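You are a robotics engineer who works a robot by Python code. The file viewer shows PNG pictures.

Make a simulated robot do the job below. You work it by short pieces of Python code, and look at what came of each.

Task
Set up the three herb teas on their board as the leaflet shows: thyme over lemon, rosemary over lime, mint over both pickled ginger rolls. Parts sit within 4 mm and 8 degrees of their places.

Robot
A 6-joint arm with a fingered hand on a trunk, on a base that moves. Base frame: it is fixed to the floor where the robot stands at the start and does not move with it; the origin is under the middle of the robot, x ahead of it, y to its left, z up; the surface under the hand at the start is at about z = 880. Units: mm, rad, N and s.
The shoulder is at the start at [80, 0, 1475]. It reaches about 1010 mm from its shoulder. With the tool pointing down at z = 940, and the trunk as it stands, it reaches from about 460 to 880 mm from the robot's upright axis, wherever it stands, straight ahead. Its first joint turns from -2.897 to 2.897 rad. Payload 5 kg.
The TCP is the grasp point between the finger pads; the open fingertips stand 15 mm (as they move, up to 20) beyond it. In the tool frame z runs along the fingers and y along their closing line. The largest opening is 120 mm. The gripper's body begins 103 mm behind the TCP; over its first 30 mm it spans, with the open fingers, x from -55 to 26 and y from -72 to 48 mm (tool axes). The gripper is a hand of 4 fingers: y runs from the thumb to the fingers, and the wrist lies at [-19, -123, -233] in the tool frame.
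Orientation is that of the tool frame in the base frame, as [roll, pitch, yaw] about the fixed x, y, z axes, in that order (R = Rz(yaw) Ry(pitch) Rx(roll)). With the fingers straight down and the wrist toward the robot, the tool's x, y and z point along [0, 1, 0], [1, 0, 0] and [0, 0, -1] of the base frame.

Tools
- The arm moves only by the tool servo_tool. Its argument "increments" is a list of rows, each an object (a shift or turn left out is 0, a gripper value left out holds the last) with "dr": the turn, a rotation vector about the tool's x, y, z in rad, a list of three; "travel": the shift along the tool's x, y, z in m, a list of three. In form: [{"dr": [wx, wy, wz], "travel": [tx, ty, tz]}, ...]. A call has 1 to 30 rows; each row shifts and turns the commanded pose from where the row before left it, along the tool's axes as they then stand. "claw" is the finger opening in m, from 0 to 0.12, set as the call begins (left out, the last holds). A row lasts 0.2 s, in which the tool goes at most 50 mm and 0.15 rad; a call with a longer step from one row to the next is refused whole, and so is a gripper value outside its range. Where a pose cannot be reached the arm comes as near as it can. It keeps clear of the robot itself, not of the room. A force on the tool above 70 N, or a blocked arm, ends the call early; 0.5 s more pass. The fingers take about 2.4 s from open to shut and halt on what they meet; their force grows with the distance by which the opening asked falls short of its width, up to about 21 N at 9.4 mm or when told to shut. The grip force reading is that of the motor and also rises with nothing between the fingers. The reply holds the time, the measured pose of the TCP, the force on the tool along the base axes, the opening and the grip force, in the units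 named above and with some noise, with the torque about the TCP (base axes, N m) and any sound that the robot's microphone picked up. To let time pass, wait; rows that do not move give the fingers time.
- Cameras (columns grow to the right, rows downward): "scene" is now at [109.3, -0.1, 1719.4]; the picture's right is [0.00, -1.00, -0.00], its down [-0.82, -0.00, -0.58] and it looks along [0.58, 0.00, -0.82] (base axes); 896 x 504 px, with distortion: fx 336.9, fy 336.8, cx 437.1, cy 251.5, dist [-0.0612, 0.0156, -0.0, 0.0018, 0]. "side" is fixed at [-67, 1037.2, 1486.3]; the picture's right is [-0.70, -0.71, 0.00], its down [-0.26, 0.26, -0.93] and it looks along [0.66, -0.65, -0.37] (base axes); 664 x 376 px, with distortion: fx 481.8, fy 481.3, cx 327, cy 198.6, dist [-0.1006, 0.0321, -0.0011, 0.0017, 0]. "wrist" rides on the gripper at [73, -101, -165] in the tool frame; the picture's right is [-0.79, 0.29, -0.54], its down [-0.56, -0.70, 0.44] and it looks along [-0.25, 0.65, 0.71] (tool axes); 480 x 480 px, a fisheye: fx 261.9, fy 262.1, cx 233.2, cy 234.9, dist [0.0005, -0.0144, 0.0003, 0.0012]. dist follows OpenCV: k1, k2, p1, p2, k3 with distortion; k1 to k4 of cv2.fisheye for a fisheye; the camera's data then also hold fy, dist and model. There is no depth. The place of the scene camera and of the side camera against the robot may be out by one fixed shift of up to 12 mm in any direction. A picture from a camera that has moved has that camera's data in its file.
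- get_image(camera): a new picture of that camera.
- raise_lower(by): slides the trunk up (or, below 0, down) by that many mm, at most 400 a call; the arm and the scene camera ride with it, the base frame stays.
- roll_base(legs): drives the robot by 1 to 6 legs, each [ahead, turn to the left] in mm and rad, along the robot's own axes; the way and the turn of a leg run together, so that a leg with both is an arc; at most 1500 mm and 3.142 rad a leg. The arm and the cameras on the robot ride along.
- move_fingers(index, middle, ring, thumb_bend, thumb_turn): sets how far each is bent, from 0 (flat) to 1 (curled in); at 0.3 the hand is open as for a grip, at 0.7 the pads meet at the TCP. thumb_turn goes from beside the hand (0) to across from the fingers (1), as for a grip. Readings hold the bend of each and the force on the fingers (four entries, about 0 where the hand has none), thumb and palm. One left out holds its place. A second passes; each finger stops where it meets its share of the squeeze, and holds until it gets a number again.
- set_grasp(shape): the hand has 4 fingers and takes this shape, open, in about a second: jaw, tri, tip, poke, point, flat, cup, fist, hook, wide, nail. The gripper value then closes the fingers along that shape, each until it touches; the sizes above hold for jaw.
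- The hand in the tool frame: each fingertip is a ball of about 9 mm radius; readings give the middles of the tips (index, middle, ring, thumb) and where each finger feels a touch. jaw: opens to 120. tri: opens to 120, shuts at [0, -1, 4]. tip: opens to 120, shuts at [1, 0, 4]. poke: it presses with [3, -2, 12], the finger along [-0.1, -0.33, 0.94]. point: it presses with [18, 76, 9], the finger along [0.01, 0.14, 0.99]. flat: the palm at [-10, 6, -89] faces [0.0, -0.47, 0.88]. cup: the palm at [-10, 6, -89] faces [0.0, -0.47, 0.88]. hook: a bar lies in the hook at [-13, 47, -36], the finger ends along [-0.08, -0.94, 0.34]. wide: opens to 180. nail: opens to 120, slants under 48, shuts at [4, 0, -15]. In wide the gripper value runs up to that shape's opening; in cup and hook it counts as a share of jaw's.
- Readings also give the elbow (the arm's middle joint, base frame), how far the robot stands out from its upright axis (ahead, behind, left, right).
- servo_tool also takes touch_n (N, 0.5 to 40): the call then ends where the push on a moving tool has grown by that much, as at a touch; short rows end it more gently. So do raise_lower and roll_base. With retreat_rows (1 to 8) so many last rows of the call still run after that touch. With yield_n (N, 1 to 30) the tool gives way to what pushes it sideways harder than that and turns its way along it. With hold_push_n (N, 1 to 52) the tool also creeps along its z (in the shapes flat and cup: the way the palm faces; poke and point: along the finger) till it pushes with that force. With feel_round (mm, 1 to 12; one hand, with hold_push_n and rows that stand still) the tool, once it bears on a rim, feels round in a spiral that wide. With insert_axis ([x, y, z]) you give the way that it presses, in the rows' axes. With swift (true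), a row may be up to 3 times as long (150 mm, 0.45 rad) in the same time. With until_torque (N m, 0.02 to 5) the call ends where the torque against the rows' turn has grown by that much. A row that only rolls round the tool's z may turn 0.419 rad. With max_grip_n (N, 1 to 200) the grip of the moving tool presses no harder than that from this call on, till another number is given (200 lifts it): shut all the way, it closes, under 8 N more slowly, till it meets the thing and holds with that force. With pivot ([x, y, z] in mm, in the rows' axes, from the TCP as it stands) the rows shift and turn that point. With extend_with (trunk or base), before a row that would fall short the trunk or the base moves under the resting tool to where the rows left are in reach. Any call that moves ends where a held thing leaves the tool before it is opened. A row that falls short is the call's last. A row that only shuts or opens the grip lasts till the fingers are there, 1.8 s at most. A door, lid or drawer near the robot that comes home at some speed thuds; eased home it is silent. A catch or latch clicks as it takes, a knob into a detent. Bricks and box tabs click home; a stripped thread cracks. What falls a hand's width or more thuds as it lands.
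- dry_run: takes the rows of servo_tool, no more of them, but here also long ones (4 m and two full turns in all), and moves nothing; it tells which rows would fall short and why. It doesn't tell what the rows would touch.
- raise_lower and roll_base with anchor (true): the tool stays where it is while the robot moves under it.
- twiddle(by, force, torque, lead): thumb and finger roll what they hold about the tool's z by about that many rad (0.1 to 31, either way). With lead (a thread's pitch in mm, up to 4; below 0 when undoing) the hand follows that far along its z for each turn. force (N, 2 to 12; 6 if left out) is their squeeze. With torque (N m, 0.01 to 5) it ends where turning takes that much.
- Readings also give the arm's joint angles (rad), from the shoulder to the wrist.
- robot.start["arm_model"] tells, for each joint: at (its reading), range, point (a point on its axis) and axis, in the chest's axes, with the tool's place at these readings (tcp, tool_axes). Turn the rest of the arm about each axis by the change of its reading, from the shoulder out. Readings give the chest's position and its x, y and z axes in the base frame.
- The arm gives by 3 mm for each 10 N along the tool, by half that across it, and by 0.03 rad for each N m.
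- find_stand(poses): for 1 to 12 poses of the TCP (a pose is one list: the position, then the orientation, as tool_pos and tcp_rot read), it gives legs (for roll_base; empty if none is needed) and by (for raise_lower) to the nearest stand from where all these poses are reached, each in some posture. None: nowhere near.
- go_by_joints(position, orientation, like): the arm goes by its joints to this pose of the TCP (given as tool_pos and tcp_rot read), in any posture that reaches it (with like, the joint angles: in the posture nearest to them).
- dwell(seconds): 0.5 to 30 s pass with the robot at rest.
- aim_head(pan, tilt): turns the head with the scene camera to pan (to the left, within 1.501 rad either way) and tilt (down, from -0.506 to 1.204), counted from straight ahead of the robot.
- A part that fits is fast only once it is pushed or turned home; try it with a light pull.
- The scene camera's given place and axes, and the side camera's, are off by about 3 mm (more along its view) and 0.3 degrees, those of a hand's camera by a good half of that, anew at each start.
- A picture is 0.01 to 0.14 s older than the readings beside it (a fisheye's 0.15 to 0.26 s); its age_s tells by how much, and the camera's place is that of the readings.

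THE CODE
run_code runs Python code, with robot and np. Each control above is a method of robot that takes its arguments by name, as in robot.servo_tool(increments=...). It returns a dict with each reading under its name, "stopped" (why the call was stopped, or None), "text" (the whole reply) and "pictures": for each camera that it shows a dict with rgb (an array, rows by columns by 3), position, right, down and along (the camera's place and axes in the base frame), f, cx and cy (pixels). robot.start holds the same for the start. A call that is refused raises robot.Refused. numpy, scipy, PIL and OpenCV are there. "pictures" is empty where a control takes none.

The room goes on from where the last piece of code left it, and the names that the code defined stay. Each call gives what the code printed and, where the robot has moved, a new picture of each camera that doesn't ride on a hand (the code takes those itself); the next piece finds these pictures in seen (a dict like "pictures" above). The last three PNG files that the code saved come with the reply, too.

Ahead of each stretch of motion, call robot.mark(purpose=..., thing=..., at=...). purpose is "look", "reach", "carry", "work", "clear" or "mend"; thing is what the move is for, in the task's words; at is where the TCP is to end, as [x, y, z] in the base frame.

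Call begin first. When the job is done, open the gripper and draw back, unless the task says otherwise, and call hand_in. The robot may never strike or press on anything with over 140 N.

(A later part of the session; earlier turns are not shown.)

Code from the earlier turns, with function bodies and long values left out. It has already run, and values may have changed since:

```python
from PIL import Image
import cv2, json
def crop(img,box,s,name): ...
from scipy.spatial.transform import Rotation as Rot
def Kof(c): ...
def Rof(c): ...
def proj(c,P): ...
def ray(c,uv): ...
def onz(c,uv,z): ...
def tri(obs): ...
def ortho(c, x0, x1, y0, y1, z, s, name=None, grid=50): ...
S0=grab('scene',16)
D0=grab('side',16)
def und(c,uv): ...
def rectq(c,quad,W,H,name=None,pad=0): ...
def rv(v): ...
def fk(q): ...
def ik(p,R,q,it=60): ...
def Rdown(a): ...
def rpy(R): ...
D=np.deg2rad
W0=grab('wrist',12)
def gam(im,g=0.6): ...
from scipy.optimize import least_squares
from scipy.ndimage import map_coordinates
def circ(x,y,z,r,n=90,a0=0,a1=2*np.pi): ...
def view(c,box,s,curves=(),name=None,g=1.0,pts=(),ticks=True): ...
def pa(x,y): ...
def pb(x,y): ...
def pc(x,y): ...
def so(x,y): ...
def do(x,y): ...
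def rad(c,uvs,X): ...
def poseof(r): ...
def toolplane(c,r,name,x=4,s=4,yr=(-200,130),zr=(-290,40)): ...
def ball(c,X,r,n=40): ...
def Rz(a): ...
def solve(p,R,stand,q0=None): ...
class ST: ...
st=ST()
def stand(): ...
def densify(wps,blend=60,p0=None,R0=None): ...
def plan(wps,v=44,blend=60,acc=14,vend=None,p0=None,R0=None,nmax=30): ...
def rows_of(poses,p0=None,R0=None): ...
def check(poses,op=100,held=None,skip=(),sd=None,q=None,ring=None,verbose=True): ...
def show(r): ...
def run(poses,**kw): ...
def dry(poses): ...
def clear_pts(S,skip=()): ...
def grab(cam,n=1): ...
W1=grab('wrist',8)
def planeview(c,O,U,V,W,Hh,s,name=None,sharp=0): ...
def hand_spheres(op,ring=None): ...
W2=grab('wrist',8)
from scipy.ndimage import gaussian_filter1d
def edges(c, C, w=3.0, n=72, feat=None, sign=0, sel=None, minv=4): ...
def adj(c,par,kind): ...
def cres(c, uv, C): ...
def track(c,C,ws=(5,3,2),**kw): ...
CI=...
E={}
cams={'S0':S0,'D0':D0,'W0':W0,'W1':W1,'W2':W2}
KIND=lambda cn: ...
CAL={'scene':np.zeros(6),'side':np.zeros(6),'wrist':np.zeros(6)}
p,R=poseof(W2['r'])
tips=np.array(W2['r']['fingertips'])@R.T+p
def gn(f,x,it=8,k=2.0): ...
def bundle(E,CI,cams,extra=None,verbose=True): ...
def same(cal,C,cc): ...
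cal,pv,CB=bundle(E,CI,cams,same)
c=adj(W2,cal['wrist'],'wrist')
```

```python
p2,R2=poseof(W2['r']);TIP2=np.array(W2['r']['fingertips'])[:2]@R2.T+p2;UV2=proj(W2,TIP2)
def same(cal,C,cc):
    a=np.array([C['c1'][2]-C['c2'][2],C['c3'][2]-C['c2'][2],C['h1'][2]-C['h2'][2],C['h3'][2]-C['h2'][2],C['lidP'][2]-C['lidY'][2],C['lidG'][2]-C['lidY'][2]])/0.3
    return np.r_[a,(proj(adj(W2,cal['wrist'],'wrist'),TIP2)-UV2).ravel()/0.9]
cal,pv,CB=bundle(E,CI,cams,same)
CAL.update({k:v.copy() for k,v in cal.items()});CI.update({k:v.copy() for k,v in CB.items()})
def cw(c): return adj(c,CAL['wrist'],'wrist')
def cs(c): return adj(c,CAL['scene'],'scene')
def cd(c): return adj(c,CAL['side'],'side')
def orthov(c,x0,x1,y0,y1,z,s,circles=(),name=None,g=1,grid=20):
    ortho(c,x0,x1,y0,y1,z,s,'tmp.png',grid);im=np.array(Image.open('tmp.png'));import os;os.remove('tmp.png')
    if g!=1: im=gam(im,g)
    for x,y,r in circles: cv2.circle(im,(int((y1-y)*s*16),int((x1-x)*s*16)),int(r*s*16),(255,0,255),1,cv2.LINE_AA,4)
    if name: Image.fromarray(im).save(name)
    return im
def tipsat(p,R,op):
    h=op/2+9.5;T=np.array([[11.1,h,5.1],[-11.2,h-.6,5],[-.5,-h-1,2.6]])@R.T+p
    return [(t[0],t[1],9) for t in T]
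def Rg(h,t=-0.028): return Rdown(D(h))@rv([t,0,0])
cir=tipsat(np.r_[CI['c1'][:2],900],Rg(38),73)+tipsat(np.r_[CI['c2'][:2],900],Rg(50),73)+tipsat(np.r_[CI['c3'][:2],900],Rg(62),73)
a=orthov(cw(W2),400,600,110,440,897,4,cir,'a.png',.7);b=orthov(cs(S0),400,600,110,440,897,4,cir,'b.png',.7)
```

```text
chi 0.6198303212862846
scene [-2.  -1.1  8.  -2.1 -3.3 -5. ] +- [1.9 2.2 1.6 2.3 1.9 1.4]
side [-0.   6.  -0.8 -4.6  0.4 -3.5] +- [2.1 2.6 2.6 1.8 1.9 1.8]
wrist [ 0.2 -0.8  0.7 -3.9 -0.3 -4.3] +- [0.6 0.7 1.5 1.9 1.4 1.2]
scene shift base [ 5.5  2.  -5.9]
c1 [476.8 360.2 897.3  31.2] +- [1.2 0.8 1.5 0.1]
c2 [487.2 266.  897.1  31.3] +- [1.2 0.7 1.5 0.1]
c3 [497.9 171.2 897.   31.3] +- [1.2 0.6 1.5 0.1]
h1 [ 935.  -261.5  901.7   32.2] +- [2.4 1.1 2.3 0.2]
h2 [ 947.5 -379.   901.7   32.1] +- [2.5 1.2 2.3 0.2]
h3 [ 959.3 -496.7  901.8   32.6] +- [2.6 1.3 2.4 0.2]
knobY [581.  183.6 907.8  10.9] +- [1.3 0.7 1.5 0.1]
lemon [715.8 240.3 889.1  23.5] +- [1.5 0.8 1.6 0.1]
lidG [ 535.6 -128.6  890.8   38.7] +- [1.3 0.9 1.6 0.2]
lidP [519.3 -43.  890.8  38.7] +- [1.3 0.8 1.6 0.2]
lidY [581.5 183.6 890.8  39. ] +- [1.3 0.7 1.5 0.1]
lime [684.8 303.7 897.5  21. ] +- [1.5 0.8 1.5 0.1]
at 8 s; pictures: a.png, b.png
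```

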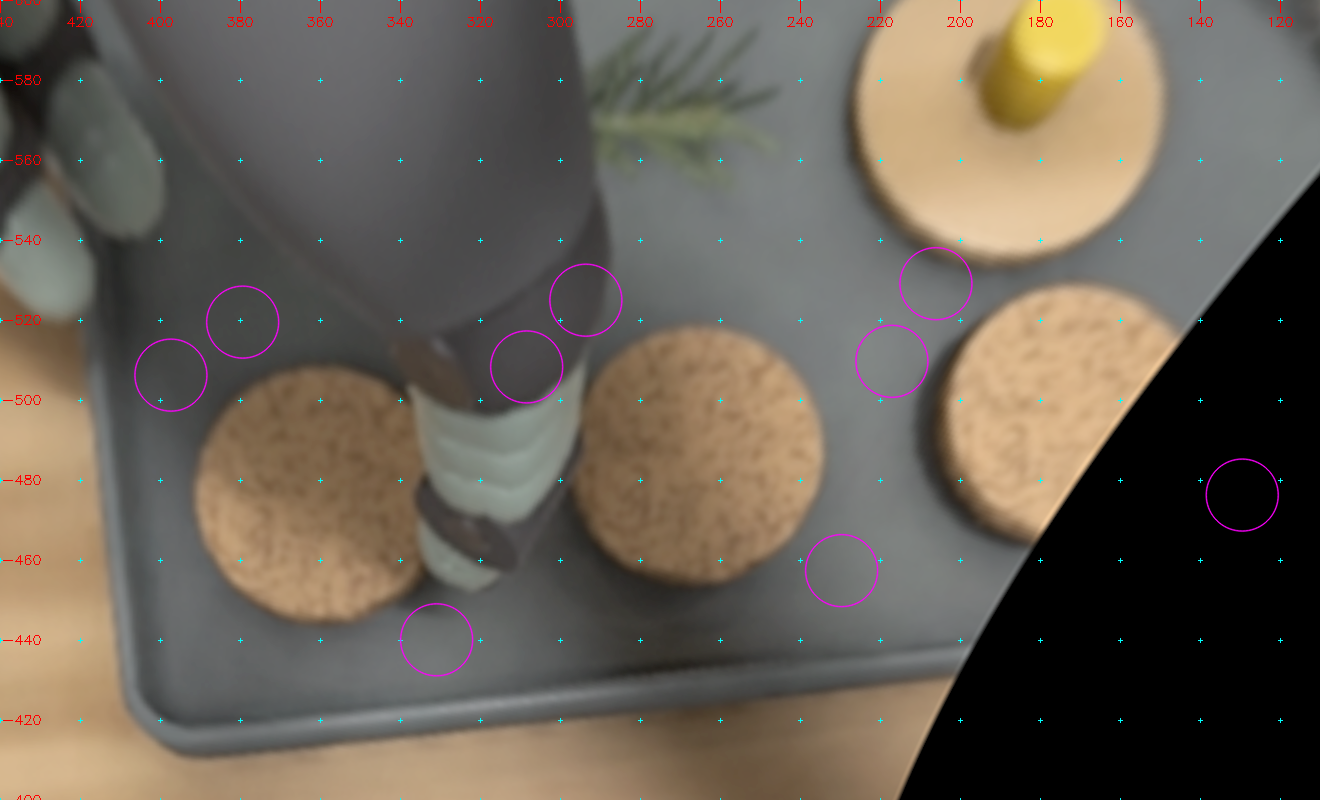

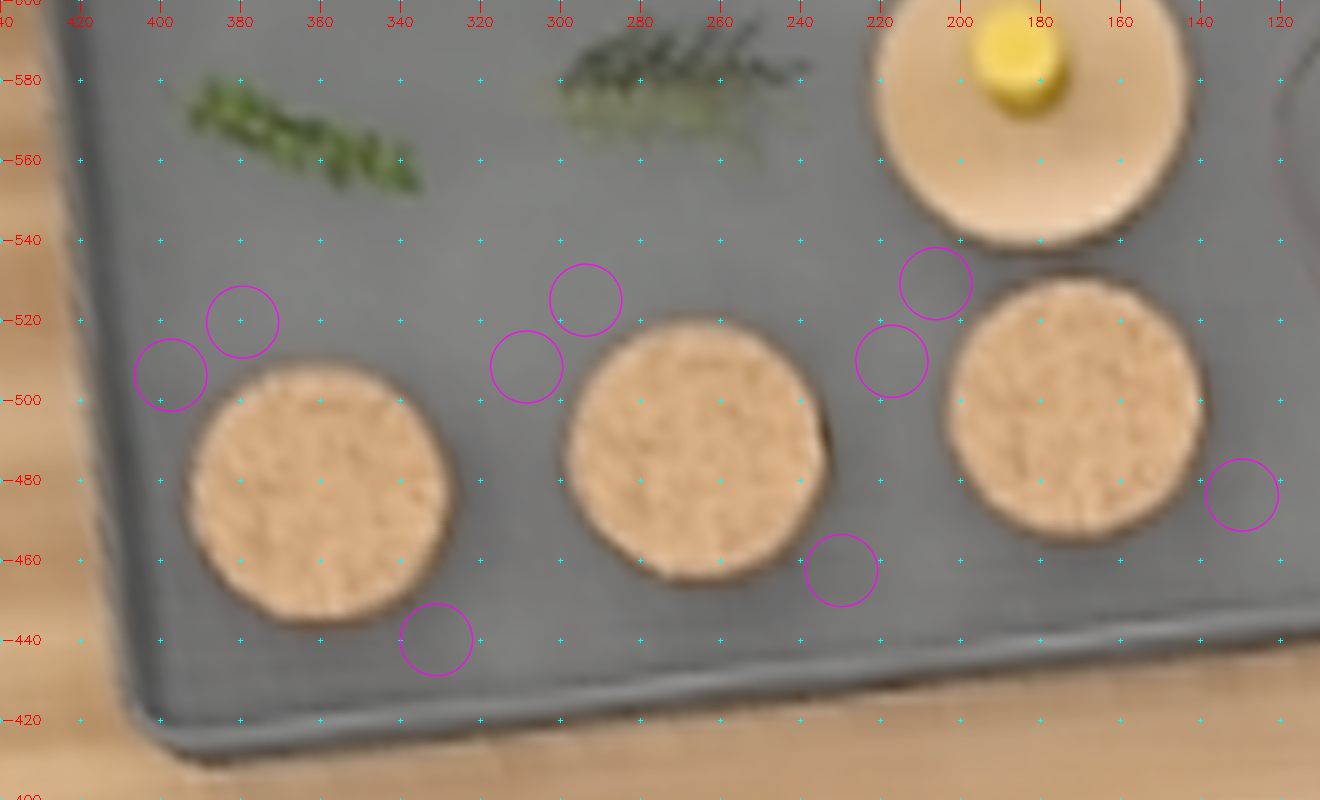

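```python
P=plan([([477,360.3,920],Rg(38),20),([477,360.3,902],Rg(38))],v=25,acc=12,vend=7)
check(P,op=75)
r=run(P,claw=0.076);print(r['fingertips'])
p,R=poseof(r);print(np.array(r['fingertips'])@R.T+p)
W3=grab('wrist',6);W3['r']=r
e,C=track(cw(W3),CI['c1'],feat=[1,0,0],sign=1);print(C,len(e))
view(W3,(140,190,320,380),6,name='a.png',pts=e,g=.7)
D1=grab('side',8);view(D1,(330,240,440,330),10,name='b.png',g=.7)
```

```text
6 rows; ik err 0.0 q4 1.78..1.84 q6 -1.33..-1.18 q2min 0.07 dqmax 0.08 | near: {'hand-top': (9, 5)}
t 9.1 pos [477.7, 359.6, 903.1] err [ 0.7 -0.7  1.1] rot err mrad [-3. -2.  4.] F [0.4, -1.3, 2.1] open 77.0 grip 0.1 ff [0.0, 0.0, 0.1, 0.1, 2.7, 0.1] chest z 1475.7  
    touch [None, None, None, [4.5, -53.1, 14.8]]
    joints allow a turn about the tool's z of [1.92, -2.793]
[[11.1, 47.0, 5.4], [-10.3, 47.5, 4.8], [-33.3, -9.4, -66.2], [0.1, -48.3, 4.4]]
[[507.9 397.5 899. ]
 [521.5 381.  899.6]
 [489.4 326.7 969.1]
 [439.8 329.9 897.4]]
[476.5 359.8 897.3  31.6] 36
at 9 s; pictures: scene, side, a.png, b.png
```

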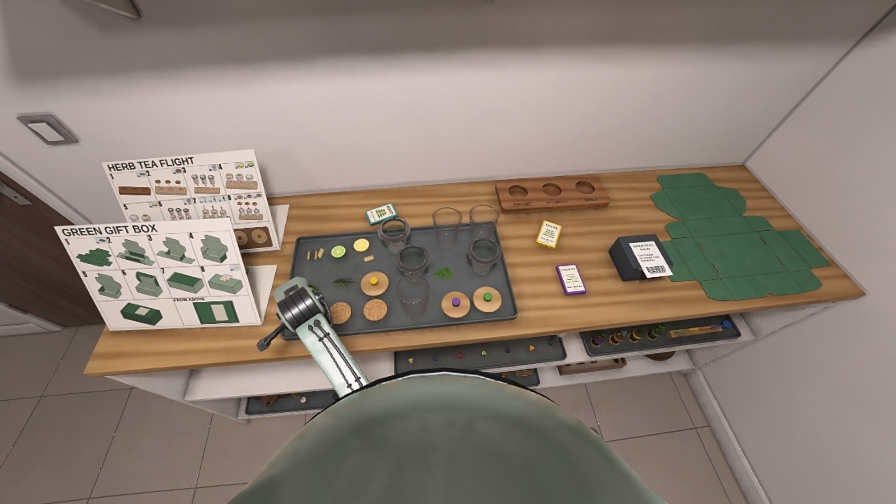

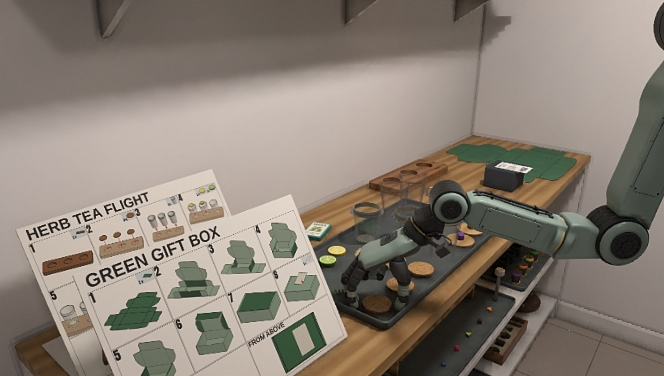

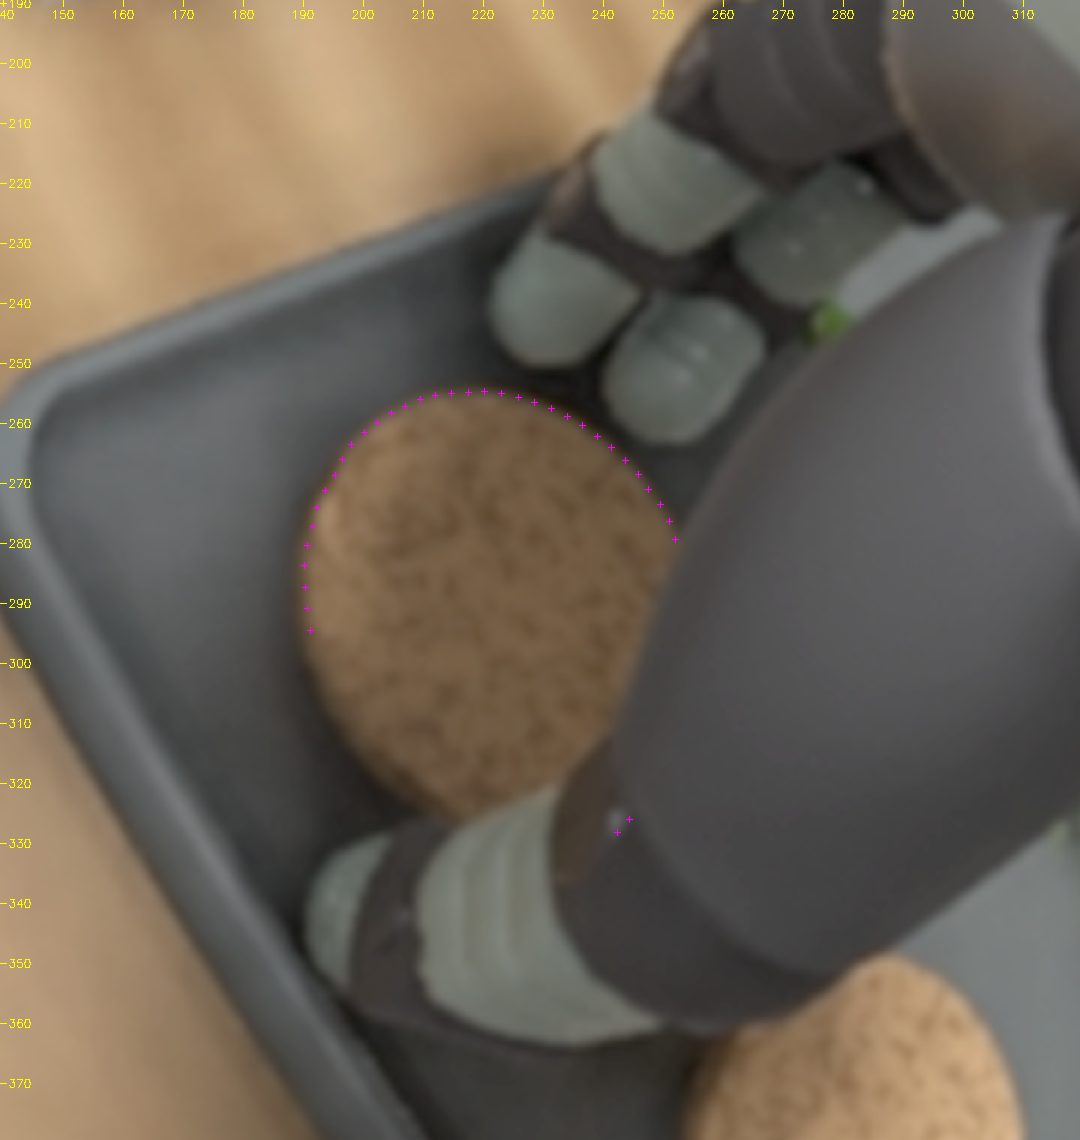

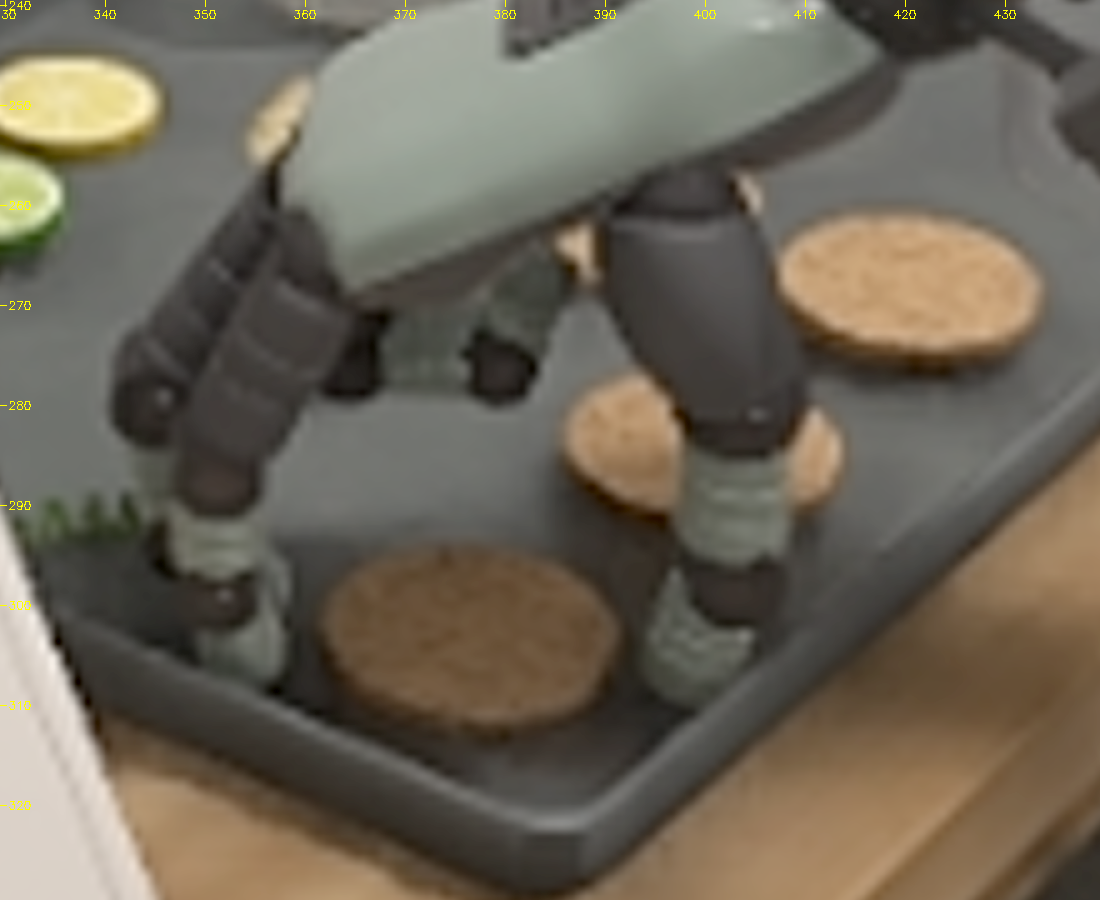

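```python
def tipsw(r):
    p,R=poseof(r);return np.array(r['fingertips'])@R.T+p
def still(n): return [(st.p.copy(),st.R.copy())]*n
tgt=(np.array([477,360.3,901.0]),Rg(38,0))
r=run([tgt]*4,claw=0.05,max_grip_n=6);print(r['fingertips']);print(tipsw(r))
W4=grab('wrist',6);W4['r']=r
e,C=track(cw(W4),CI['c1'],feat=[1,0,0],sign=1);print(C,len(e))
view(W4,(140,190,320,380),6,name='a.png',pts=e,g=.7)
D1=grab('side',8);view(D1,(330,240,440,330),10,name='b.png',g=.7)
```

```text
t 10.4 pos [477.8, 359.9, 901.8] err [ 0.8 -0.4  0.8] rot err mrad [-1.  1.  2.] F [-0.9, -0.3, 2.2] open 57.0 grip 6.0 ff [2.1, 3.3, 0.1, 0.1, 5.4, 0.0] chest z 1475.6  
    mean force [0.0, -0.21, 2.37]
    touch [[9.8, 29.1, 4.8], [-11.8, 30.6, 7.7], None, [0.3, -34.6, 5.8]]
    joints allow a turn about the tool's z of [1.92, -2.967]
[[10.5, 36.3, 4.1], [-11.6, 37.1, 3.7], [-33.0, -9.3, -69.7], [-0.3, -40.2, 4.4]]
[[499.9 390.6 897.6]
 [514.1 373.7 898. ]
 [490.9 328.3 971.5]
 [446.4 334.8 897.5]]
[478.2 358.4 897.3  32.3] 35
at 10 s; pictures: scene, side, a.png, b.png
```

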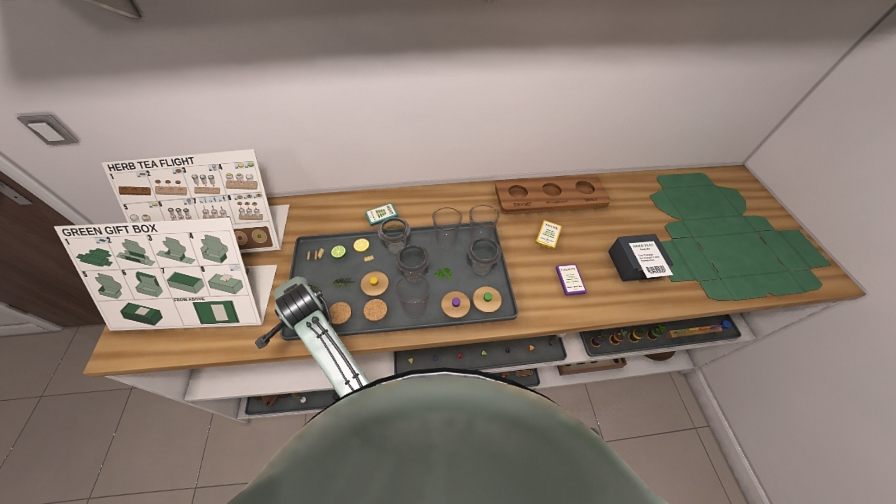

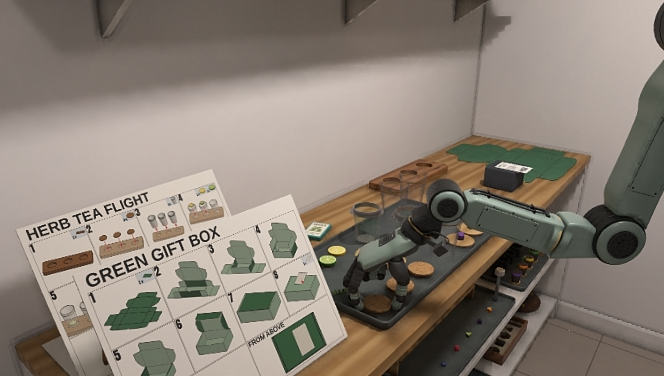

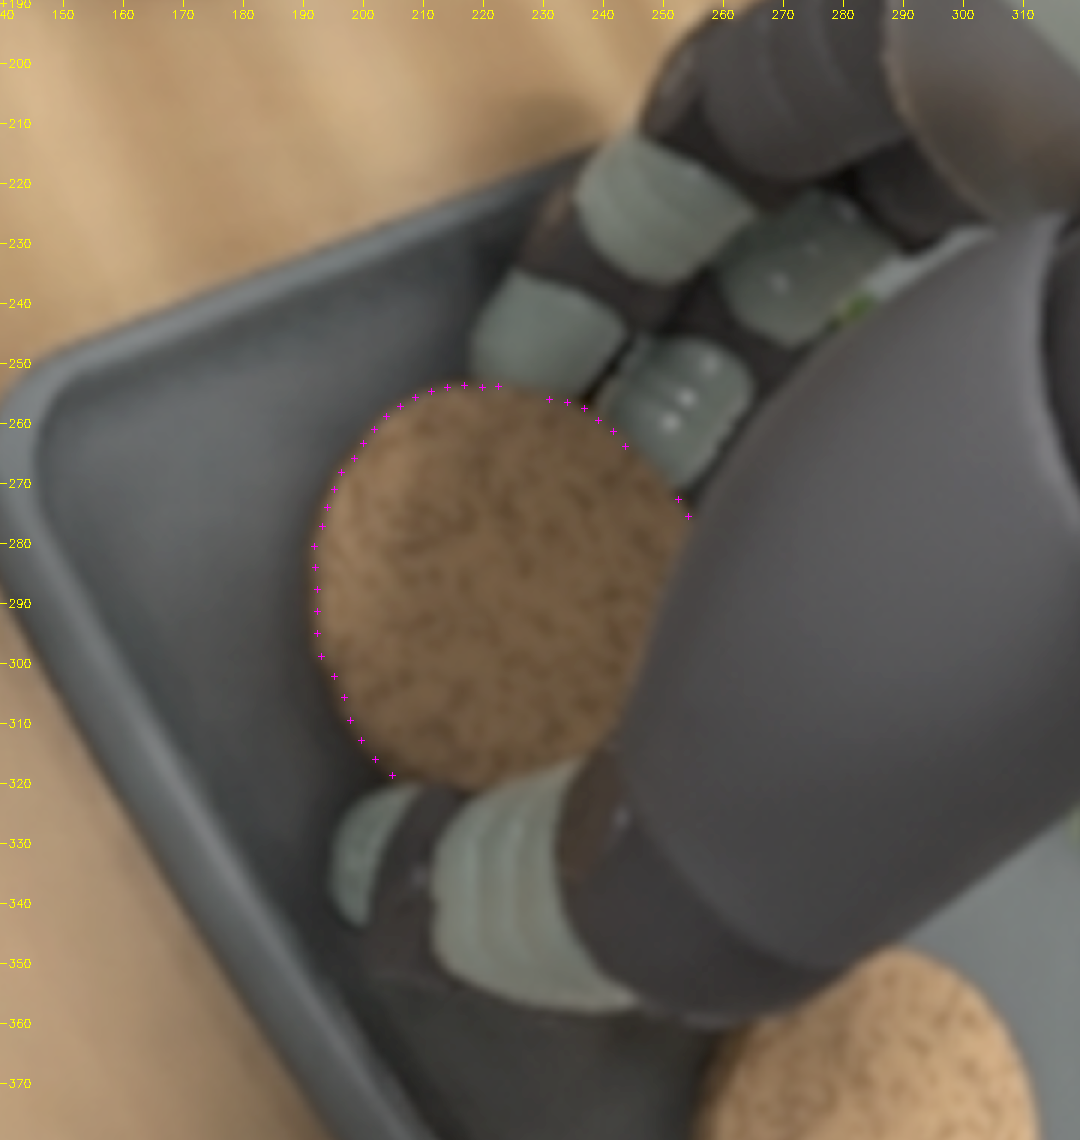

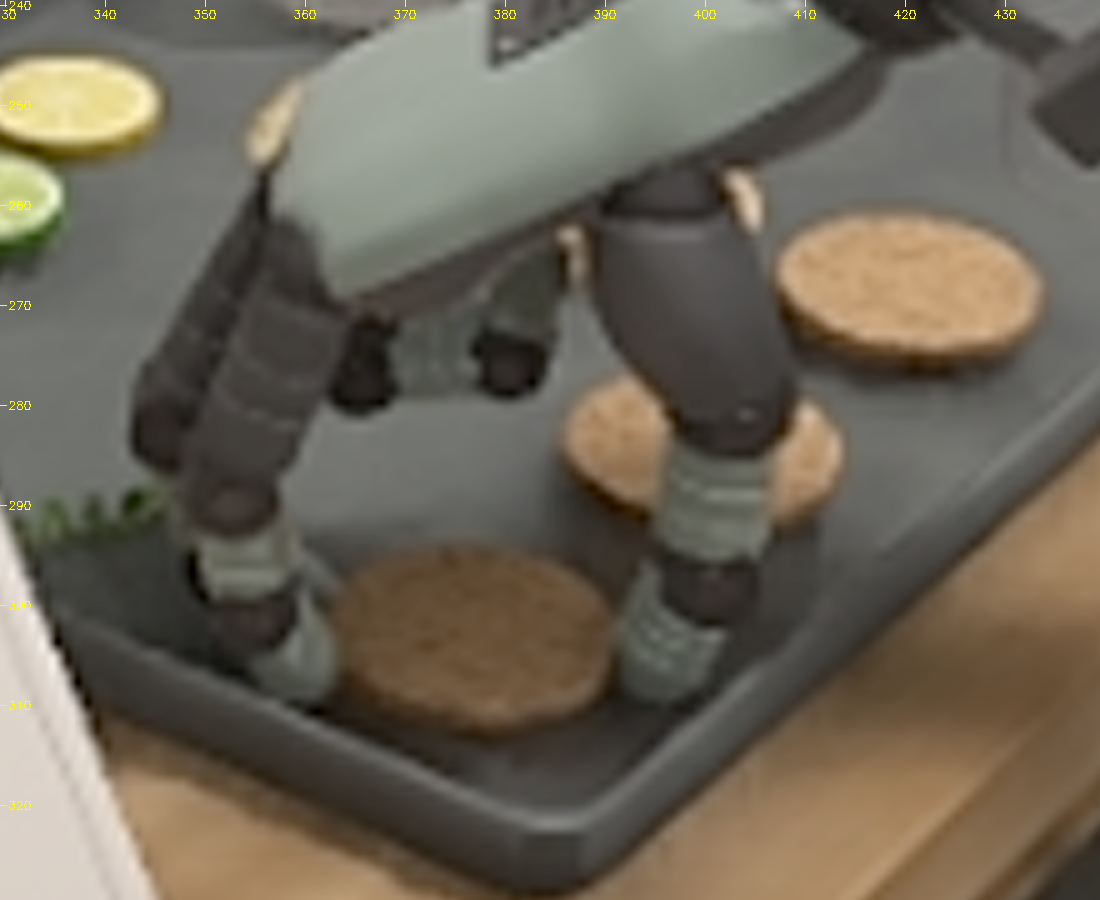

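```python
robot.mark(purpose='carry',thing='first cork coaster to the thyme well',at=[935,-261,916])
def disc(r,z,t=3): return np.array([[ (r-t)*np.cos(a),(r-t)*np.sin(a),z,t] for a in np.linspace(0,6.28,12,endpoint=False)])
P=plan([([477,360,975],Rg(38,0),50),([570,260,1050],Rg(28,0),120),([700,0,1050],Rg(8,0))],v=44,acc=9,vend=14)
check(P,op=60,held=disc(32,8))
r=run(P);print(r['fingertips'])
W5=grab('wrist',8);W5['r']=r
S1=grab('scene',8)
view(W5,(0,0,480,480),2.4,name='a.png')
view(S1,(275,230,400,345),8,name='b.png',g=.8)
```

```text
15 rows; ik err 0.0 q4 1.76..2.00 q6 -1.62..-1.24 q2min 0.09 dqmax 0.09 | near: {'hand-top': (16, 0), 'held-top': (19, 0)}
t 13.9 pos [701.6, -2.1, 1048.5] err [ 1.6 -2.1 -1.5] rot err mrad [ 5.  1. -3.] F [0.7, 0.2, -0.8] open 54.8 grip 5.9 ff [2.5, 2.9, 0.1, 0.0, 5.5, 0.0] chest z 1475.6  
    touch [[10.4, 27.6, 4.3], [-10.4, 28.6, 5.7], None, [-0.6, -32.2, 3.1]]
    joints allow a turn about the tool's z of [1.571, -1.745]
[[11.1, 34.9, 4.9], [-10.6, 35.9, 4.7], [-32.7, -4.3, -76.6], [0.6, -39.3, 3.9]]
at 14 s; pictures: scene, side, a.png, b.png
```

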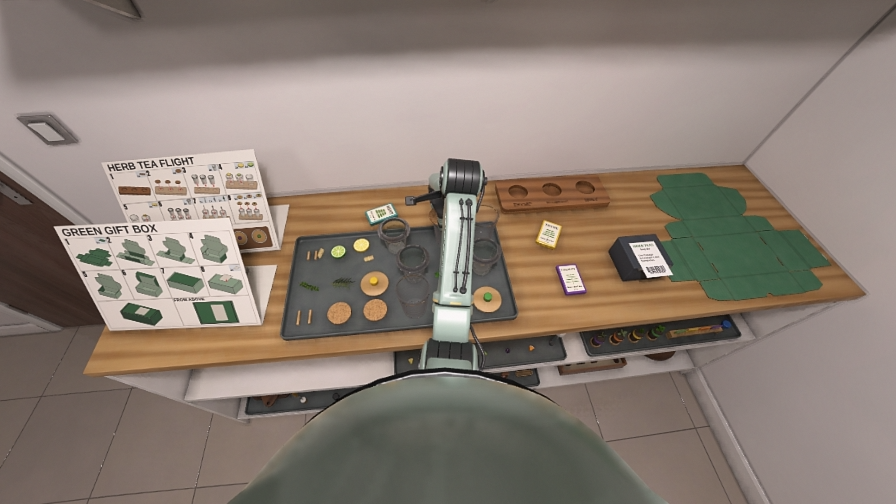

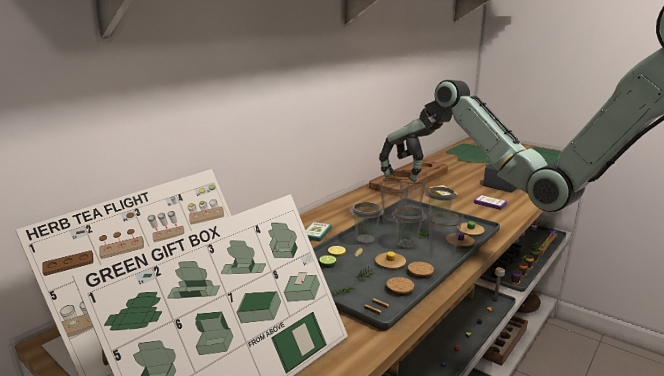

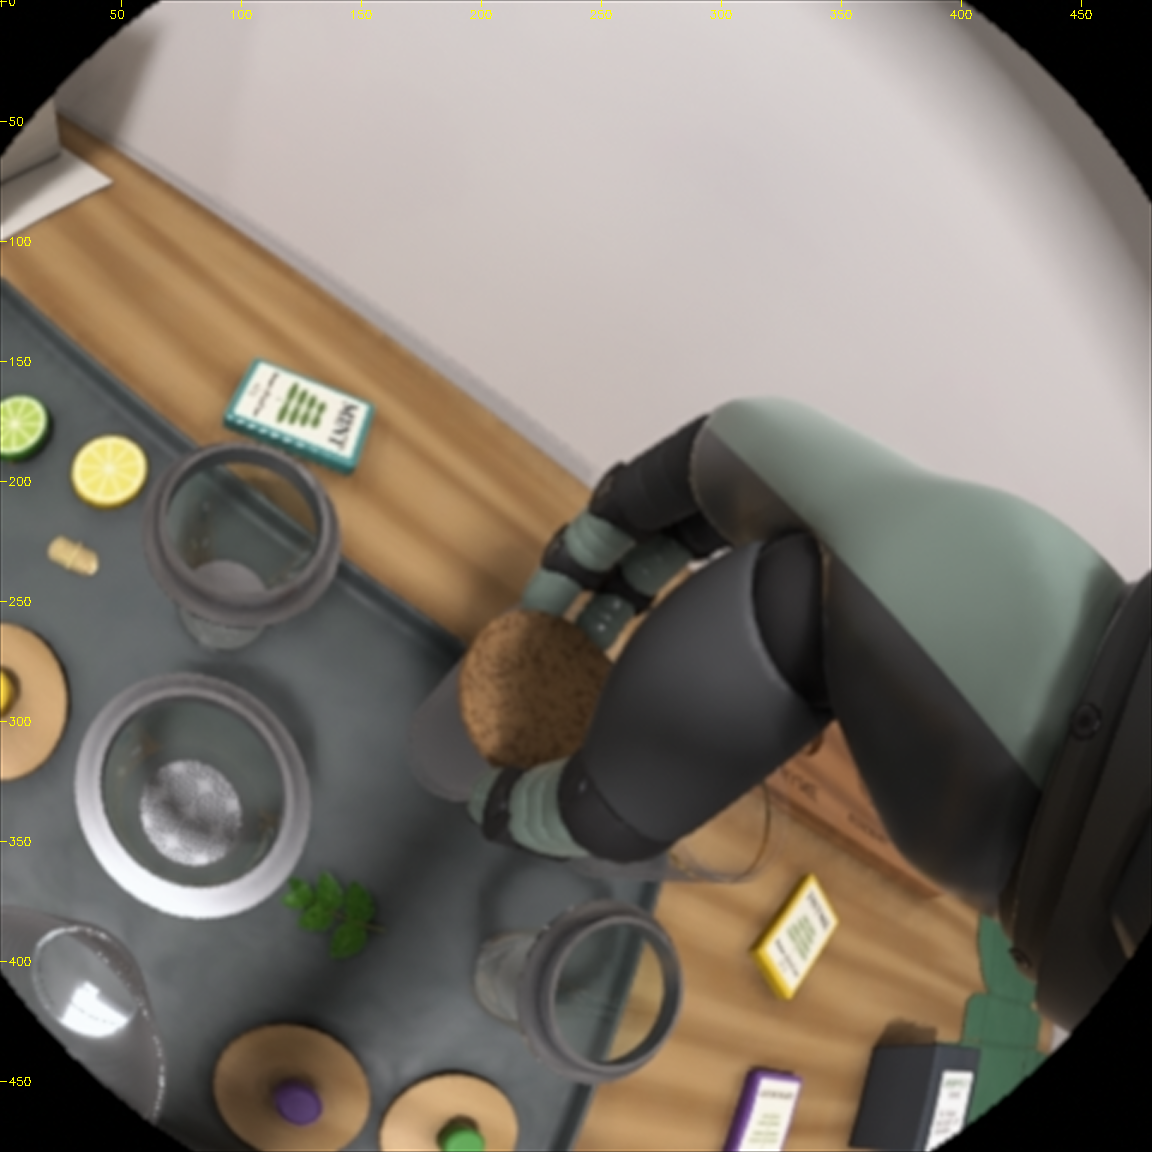

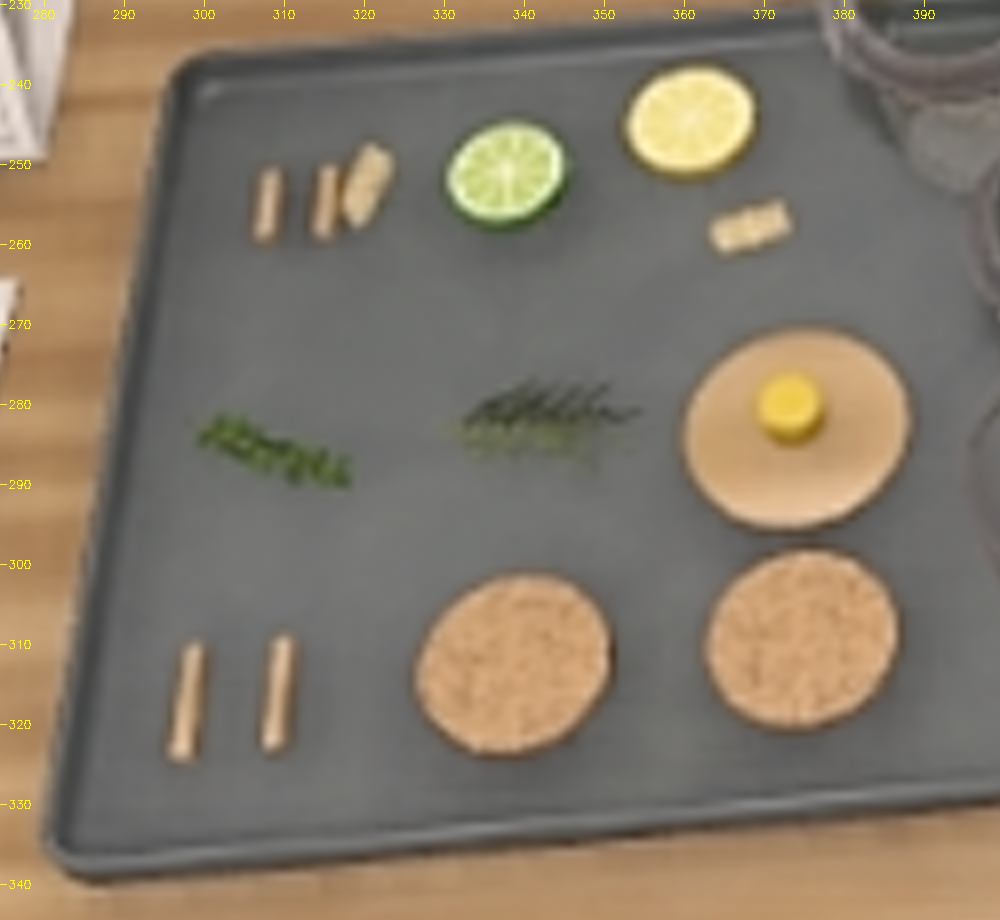

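```python
def resync(r):
    st.r=r;st.log.append(r);show(r);print(r['robot x, y, heading'],r['stands out'],r['joint angles'],r['elbow'])
r=robot.roll_base(legs=[[0,-1.47],[140,0],[135,1.42]],anchor=True);resync(r);print(r['text'][:400])
```

```text
t 40.8 pos [698.3, 3.2, 1048.6] err [-1.7  3.2 -1.4] rot err mrad [3. 3. 4.] F [0.7, 0.3, -0.1] open 55.5 grip 6.0 ff [2.6, 3.4, 0.0, 0.0, 5.6, 0.0] chest z 1474.6  
    touch [[8.9, 28.3, 5.4], [-10.0, 29.7, 5.2], None, [-1.0, -32.1, 2.2]]
[98.3, -222.5, -0.046] [666.0, 296.0, 338.0, 338.0] [-0.499, 0.293, 0.0, 1.963, -0.182, -1.637, 0.243] [320.9, -162.3, 1095.8]
time_s: 40.8
tool_pos: [698.3, 3.2, 1048.6]
tcp_rot: [-3.139, -0.003, 1.714]
contact_force: [0.7, 0.3, -0.1]
torque: [-0.01, 0.04, -0.01]
opening: 55.5
gripper_force: 6.0
shape: tri
bend: [0.53, 0.52, 1.0, 0.51, 1.0]
finger forces: [2.6, 3.4, 0.0, 0.0, 5.6, 0.0]
fingertips: [[10.8, 35.1, 4.6], [-10.6, 35.9, 4.7], [-32.7, -4.3, -76.6], [-0.2, -40.4, 3.3]]
touch: [[8.9, 28.3, 5.4], [-10.0, 29.7, 5.2
at 41 s; pictures: scene, side
```

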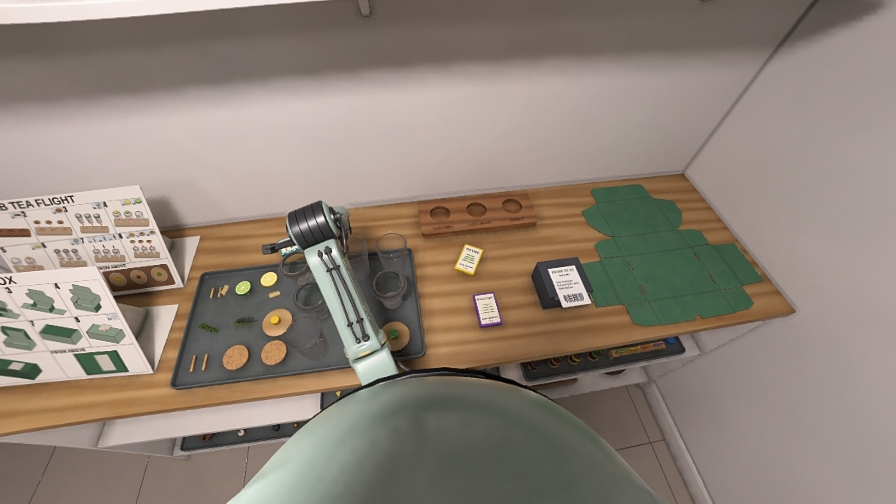

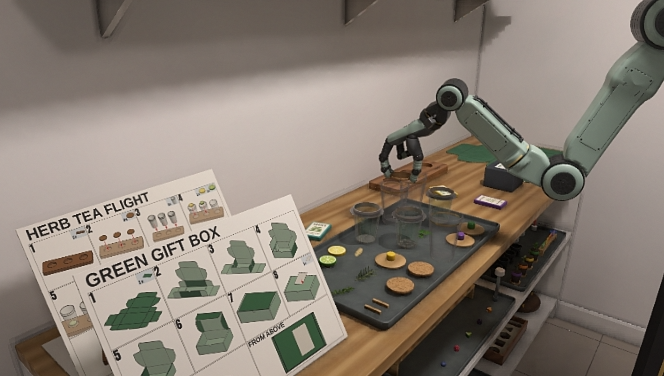

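```python
S2=grab('scene',10);W6=grab('wrist',6);W6['r']=st.r
for z in (1400,1385,1370):
    sd=stand()[:3]+(z,)
    print(z,[ (np.round(solve([959,-497,914],Rg(h,0),sd)[0][3],2)) for h in(-25,-15)], np.round(solve([506,68,1040],Rg(40,0),sd)[0][5],2))
r=robot.raise_lower(by=-90,anchor=True);resync(r)
S3=grab('scene',10)
cams.update({'S2':S2,'S3':S3,'W5':W5,'W6':W6})
def addobs(cn,names):
    c=adj(cams[cn],CAL[KIND(cn)],KIND(cn))
    for k in names:
        ft=[.5,.5,0] if k in('lemon','lime') else [.3,.7,-1] if k=='knobY' else [1,0,0]
        e,C2=track(c,CI[k],feat=ft,sign=-1 if k[0]=='h' else 1,ws=(3,2,1.5),minv=3)
        if len(e)>=20:
            E[(cn,k)]=e;print(cn,k,len(e),C2-CI[k],'rms %.2f'%np.sqrt(np.mean(cres(c,e,C2)**2)))
addobs('S2',['c2','c3','lidY','lemon','lime','h1','h2','h3']);addobs('S3',['c2','c3','lidY','lemon','lime','h1','h2','h3'])
addobs('W5',['lemon','lidP']);addobs('W6',['lemon','lidP'])
cal,pv,CB=bundle(E,CI,cams,same)
print({k:v.round(1).tolist() for k,v in pv.items()})
```

```text
1400 [np.float64(0.43), np.float64(0.32)] -1.94
1385 [np.float64(0.53), np.float64(0.46)] -1.99
1370 [np.float64(0.6), np.float64(0.55)] -2.01
t 42.8 pos [698.1, 2.5, 1049.8] err [-1.9  2.5 -0.2] rot err mrad [3. 1. 4.] F [-0.4, 0.2, -0.1] open 55.3 grip 6.9 ff [2.7, 3.6, 0.0, 0.1, 5.7, 0.0] chest z 1386.5  
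    touch [[9.1, 27.8, 5.3], [-9.6, 29.3, 5.5], None, [-1.3, -32.3, 2.5]]
[98.3, -222.5, -0.046] [666.0, 296.0, 338.0, 338.0] [-0.499, 0.44, 0.0, 2.063, -0.19, -1.876, 0.195] [371.8, -136.5, 1031.2]
S2 c2 72 [-0.4  0.1  0.  -0.1] rms 0.12
S2 c3 72 [-0.4  0.4  0.  -0.1] rms 0.10
S2 lidY 70 [-0.3  0.7  0.  -0.3] rms 0.14
S2 lemon 72 [-0.   0.2  0.  -0.2] rms 0.10
S2 lime 72 [ 0.2  0.1  0.  -0.1] rms 0.10
S2 h1 62 [-0.6  0.7  0.   0.1] rms 0.19
S2 h2 72 [-0.6  0.1  0.   0.5] rms 0.18
S2 h3 72 [-0.7  0.2  0.   0.2] rms 0.08
S3 c2 72 [-0.2  0.2  0.  -0.1] rms 0.12
S3 c3 72 [-0.2  0.4  0.  -0. ] rms 0.12
S3 lidY 72 [-0.1  0.5  0.  -0.2] rms 0.10
S3 lemon 72 [ 0.1  0.4  0.  -0.2] rms 0.08
S3 lime 72 [ 0.3  0.2  0.  -0.1] rms 0.10
S3 h1 60 [-0.1  0.6  0.   0.2] rms 0.18
S3 h2 72 [0.  0.3 0.  0.5] rms 0.19
S3 h3 72 [ 0.3 -0.   0.   0.3] rms 0.16
W5 lemon 72 [ 5.8 -2.9  0.   0. ] rms 0.09
W5 lidP 56 [ 2.1 -3.3  0.   0.6] rms 0.13
W6 lemon 72 [ 4.6 -1.5  0.   0.1] rms 0.08
W6 lidP 56 [ 0.7 -2.5  0.   0.6] rms 0.14
chi 0.6985903525969356
scene [ 0.5  0.   6.7  0.4 -3.1 -3.7] +- [1.1 1.6 1.2 1.7 1.2 1.1]
side [-1.7  3.9  2.3 -4.8 -0.9 -2.5] +- [1.9 2.4 2.4 1.7 1.8 1.6]
wrist [ 0.5  1.3 -1.4 -0.8  0.6 -5. ] +- [0.6 0.6 1.2 1.5 1.1 1. ]
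scene shift base [ 3.8 -0.5 -5.4]
c1 [477.3 357.8 898.9  31.2] +- [1.  0.7 1.3 0.1]
c2 [487.7 263.5 898.7  31.3] +- [0.9 0.6 1.3 0.1]
c3 [498.3 168.9 898.6  31.3] +- [0.9 0.6 1.3 0.1]
h1 [ 932.5 -263.7  906.4   32.2] +- [1.6 0.9 1.8 0.2]
h2 [ 944.8 -381.2  906.5   32.3] +- [1.7 1.  1.8 0.2]
h3 [ 956.5 -498.5  906.5   32.7] +- [1.7 1.1 1.8 0.2]
knobY [581.4 181.2 909.5  10.9] +- [1.  0.6 1.3 0.1]
lemon [717.  238.  890.7  23.5] +- [1.1 0.7 1.3 0.1]
lidG [ 535.5 -131.   892.7   38.7] +- [0.9 0.7 1.3 0.2]
lidP [518.8 -45.5 893.3  39. ] +- [0.9 0.6 1.3 0.1]
lidY [581.9 181.3 892.7  39. ] +- [1.  0.6 1.3 0.1]
lime [685.8 301.4 899.2  21. ] +- [1.1 0.7 1.3 0.1]
{'D0': [-0.0, 0.0, 0.0, -0.0, -0.0, -0.0], 'S0': [-0.0, 0.1, -0.3, -0.1, -0.1, -0.0], 'S2': [0.0, -0.0, 0.1, 0.1, 0.0, -0.1], 'S3': [0.0, -0.0, 0.2, -0.0, 0.0, -0.0], 'W0': [0.3, 0.1, 0.0, -0.1, 2.1, 0.7], 'W1': [0.4, 0.2, 0.3, -2.9, 5.1, 2.9], 'W2': [1.3, -0.3, -0.2, 1.1, 0.1, -2.5], 'W5': [-0.8, 0.2, -0.4, -0.3, -5.0, -0.1], 'W6': [-0.8, 0.2, 0.2, 0.3, -1.4, -1.0]}
at 43 s; pictures: scene, side
```

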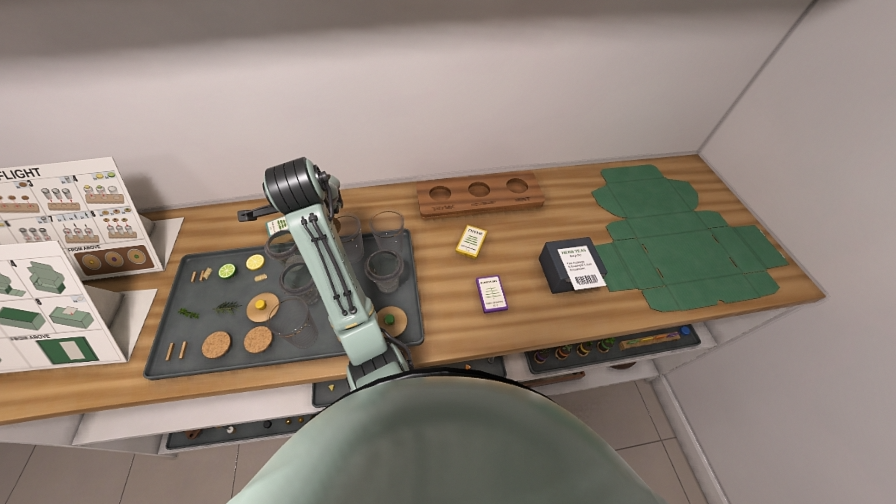

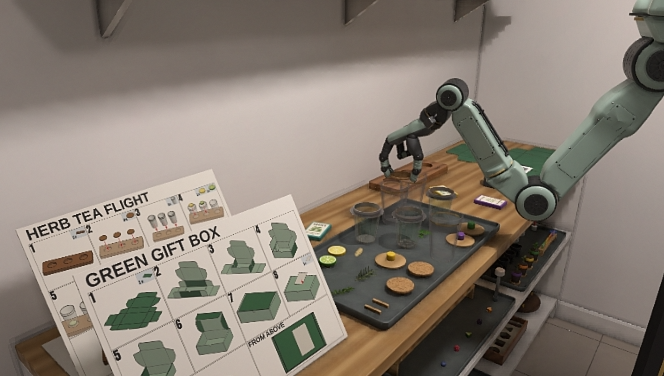

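```python
def mount(c):
    p,R=poseof(c['r']);return R.T@(np.array(c['position'])-p),Rof(c)@R
for n,c in (('W0',W0),('W1',W1),('W2',W2),('W3',W3),('W4',W4),('W5',W5),('W6',W6)):
    m=mount(c);print(n,m[0],np.round(1000*Rot.from_matrix(m[1]@mount(W0)[1].T).as_rotvec(),1))
cmd={'W0':(np.array([495.7,-556.7,1192.0]),Rdown(0)),'W1':(np.array([615,170,1065.]),Rdown(D(32))),'W2':(np.array([477,363,945.]),Rdown(D(51))),'W5':(np.array([700,0,1050.]),Rg(8,0))}
for n,(pc0,Rc0) in cmd.items():
    c=cams[n];p,R=poseof(c['r']);t=adj(c,cal['wrist']+pv[n],'wrist');b=adj(c,cal['wrist'],'wrist')
    dR=Rof(t).T@Rof(b);m=R.T@(b['position']-p)
    print(n,'fit: dpos',(t['position']-dR@R@m-p).round(1),'drot',(1000*Rot.from_matrix(dR).as_rotvec()).round(1),'| cmd-meas',(pc0-p).round(1),(1000*Rot.from_matrix(Rc0@R.T).as_rotvec()).round(1))
```

```text
W0 [  72.6  -99.8 -163.2] [-0.  0. -0.]
W1 [  73.3 -100.6 -164. ] [ 0.2 -0.3  2.2]
W2 [  71.4 -101.6 -164.7] [1.2 1.8 1.3]
W3 [  73.8 -102.9 -163.3] [-1.   0.6  0.6]
W4 [  73.  -102.6 -164.1] [1.5 1.7 2. ]
W5 [  73.2 -100.8 -166.4] [2.4 0.8 3. ]
W6 [  72.6 -100.5 -165.9] [2.1 4.4 0.1]
W0 fit: dpos [ 0.2 -0.6  0.4] drot [-1.  -1.3 -1.5] | cmd-meas [ 0.7  0.6 -0.1] [ 1.  -1.6 -0.2]
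W1 fit: dpos [ 0.8 -1.3  0.2] drot [-1.4 -2.5 -5.9] | cmd-meas [ 0.6  0.4 -1.3] [ 3.3 -3.4 -0.7]
W2 fit: dpos [1.1 0.1 1.1] drot [-0.7 -1.3  2.4] | cmd-meas [0.1 0.  2.2] [-3.1 -1.3  1.9]
W5 fit: dpos [-1.2  1.3 -0.7] drot [2.9 3.5 2.2] | cmd-meas [-1.6  2.1  1.5] [-4.9 -1.3  3.4]
at 43 s; pictures: none, as the robot has not moved
```

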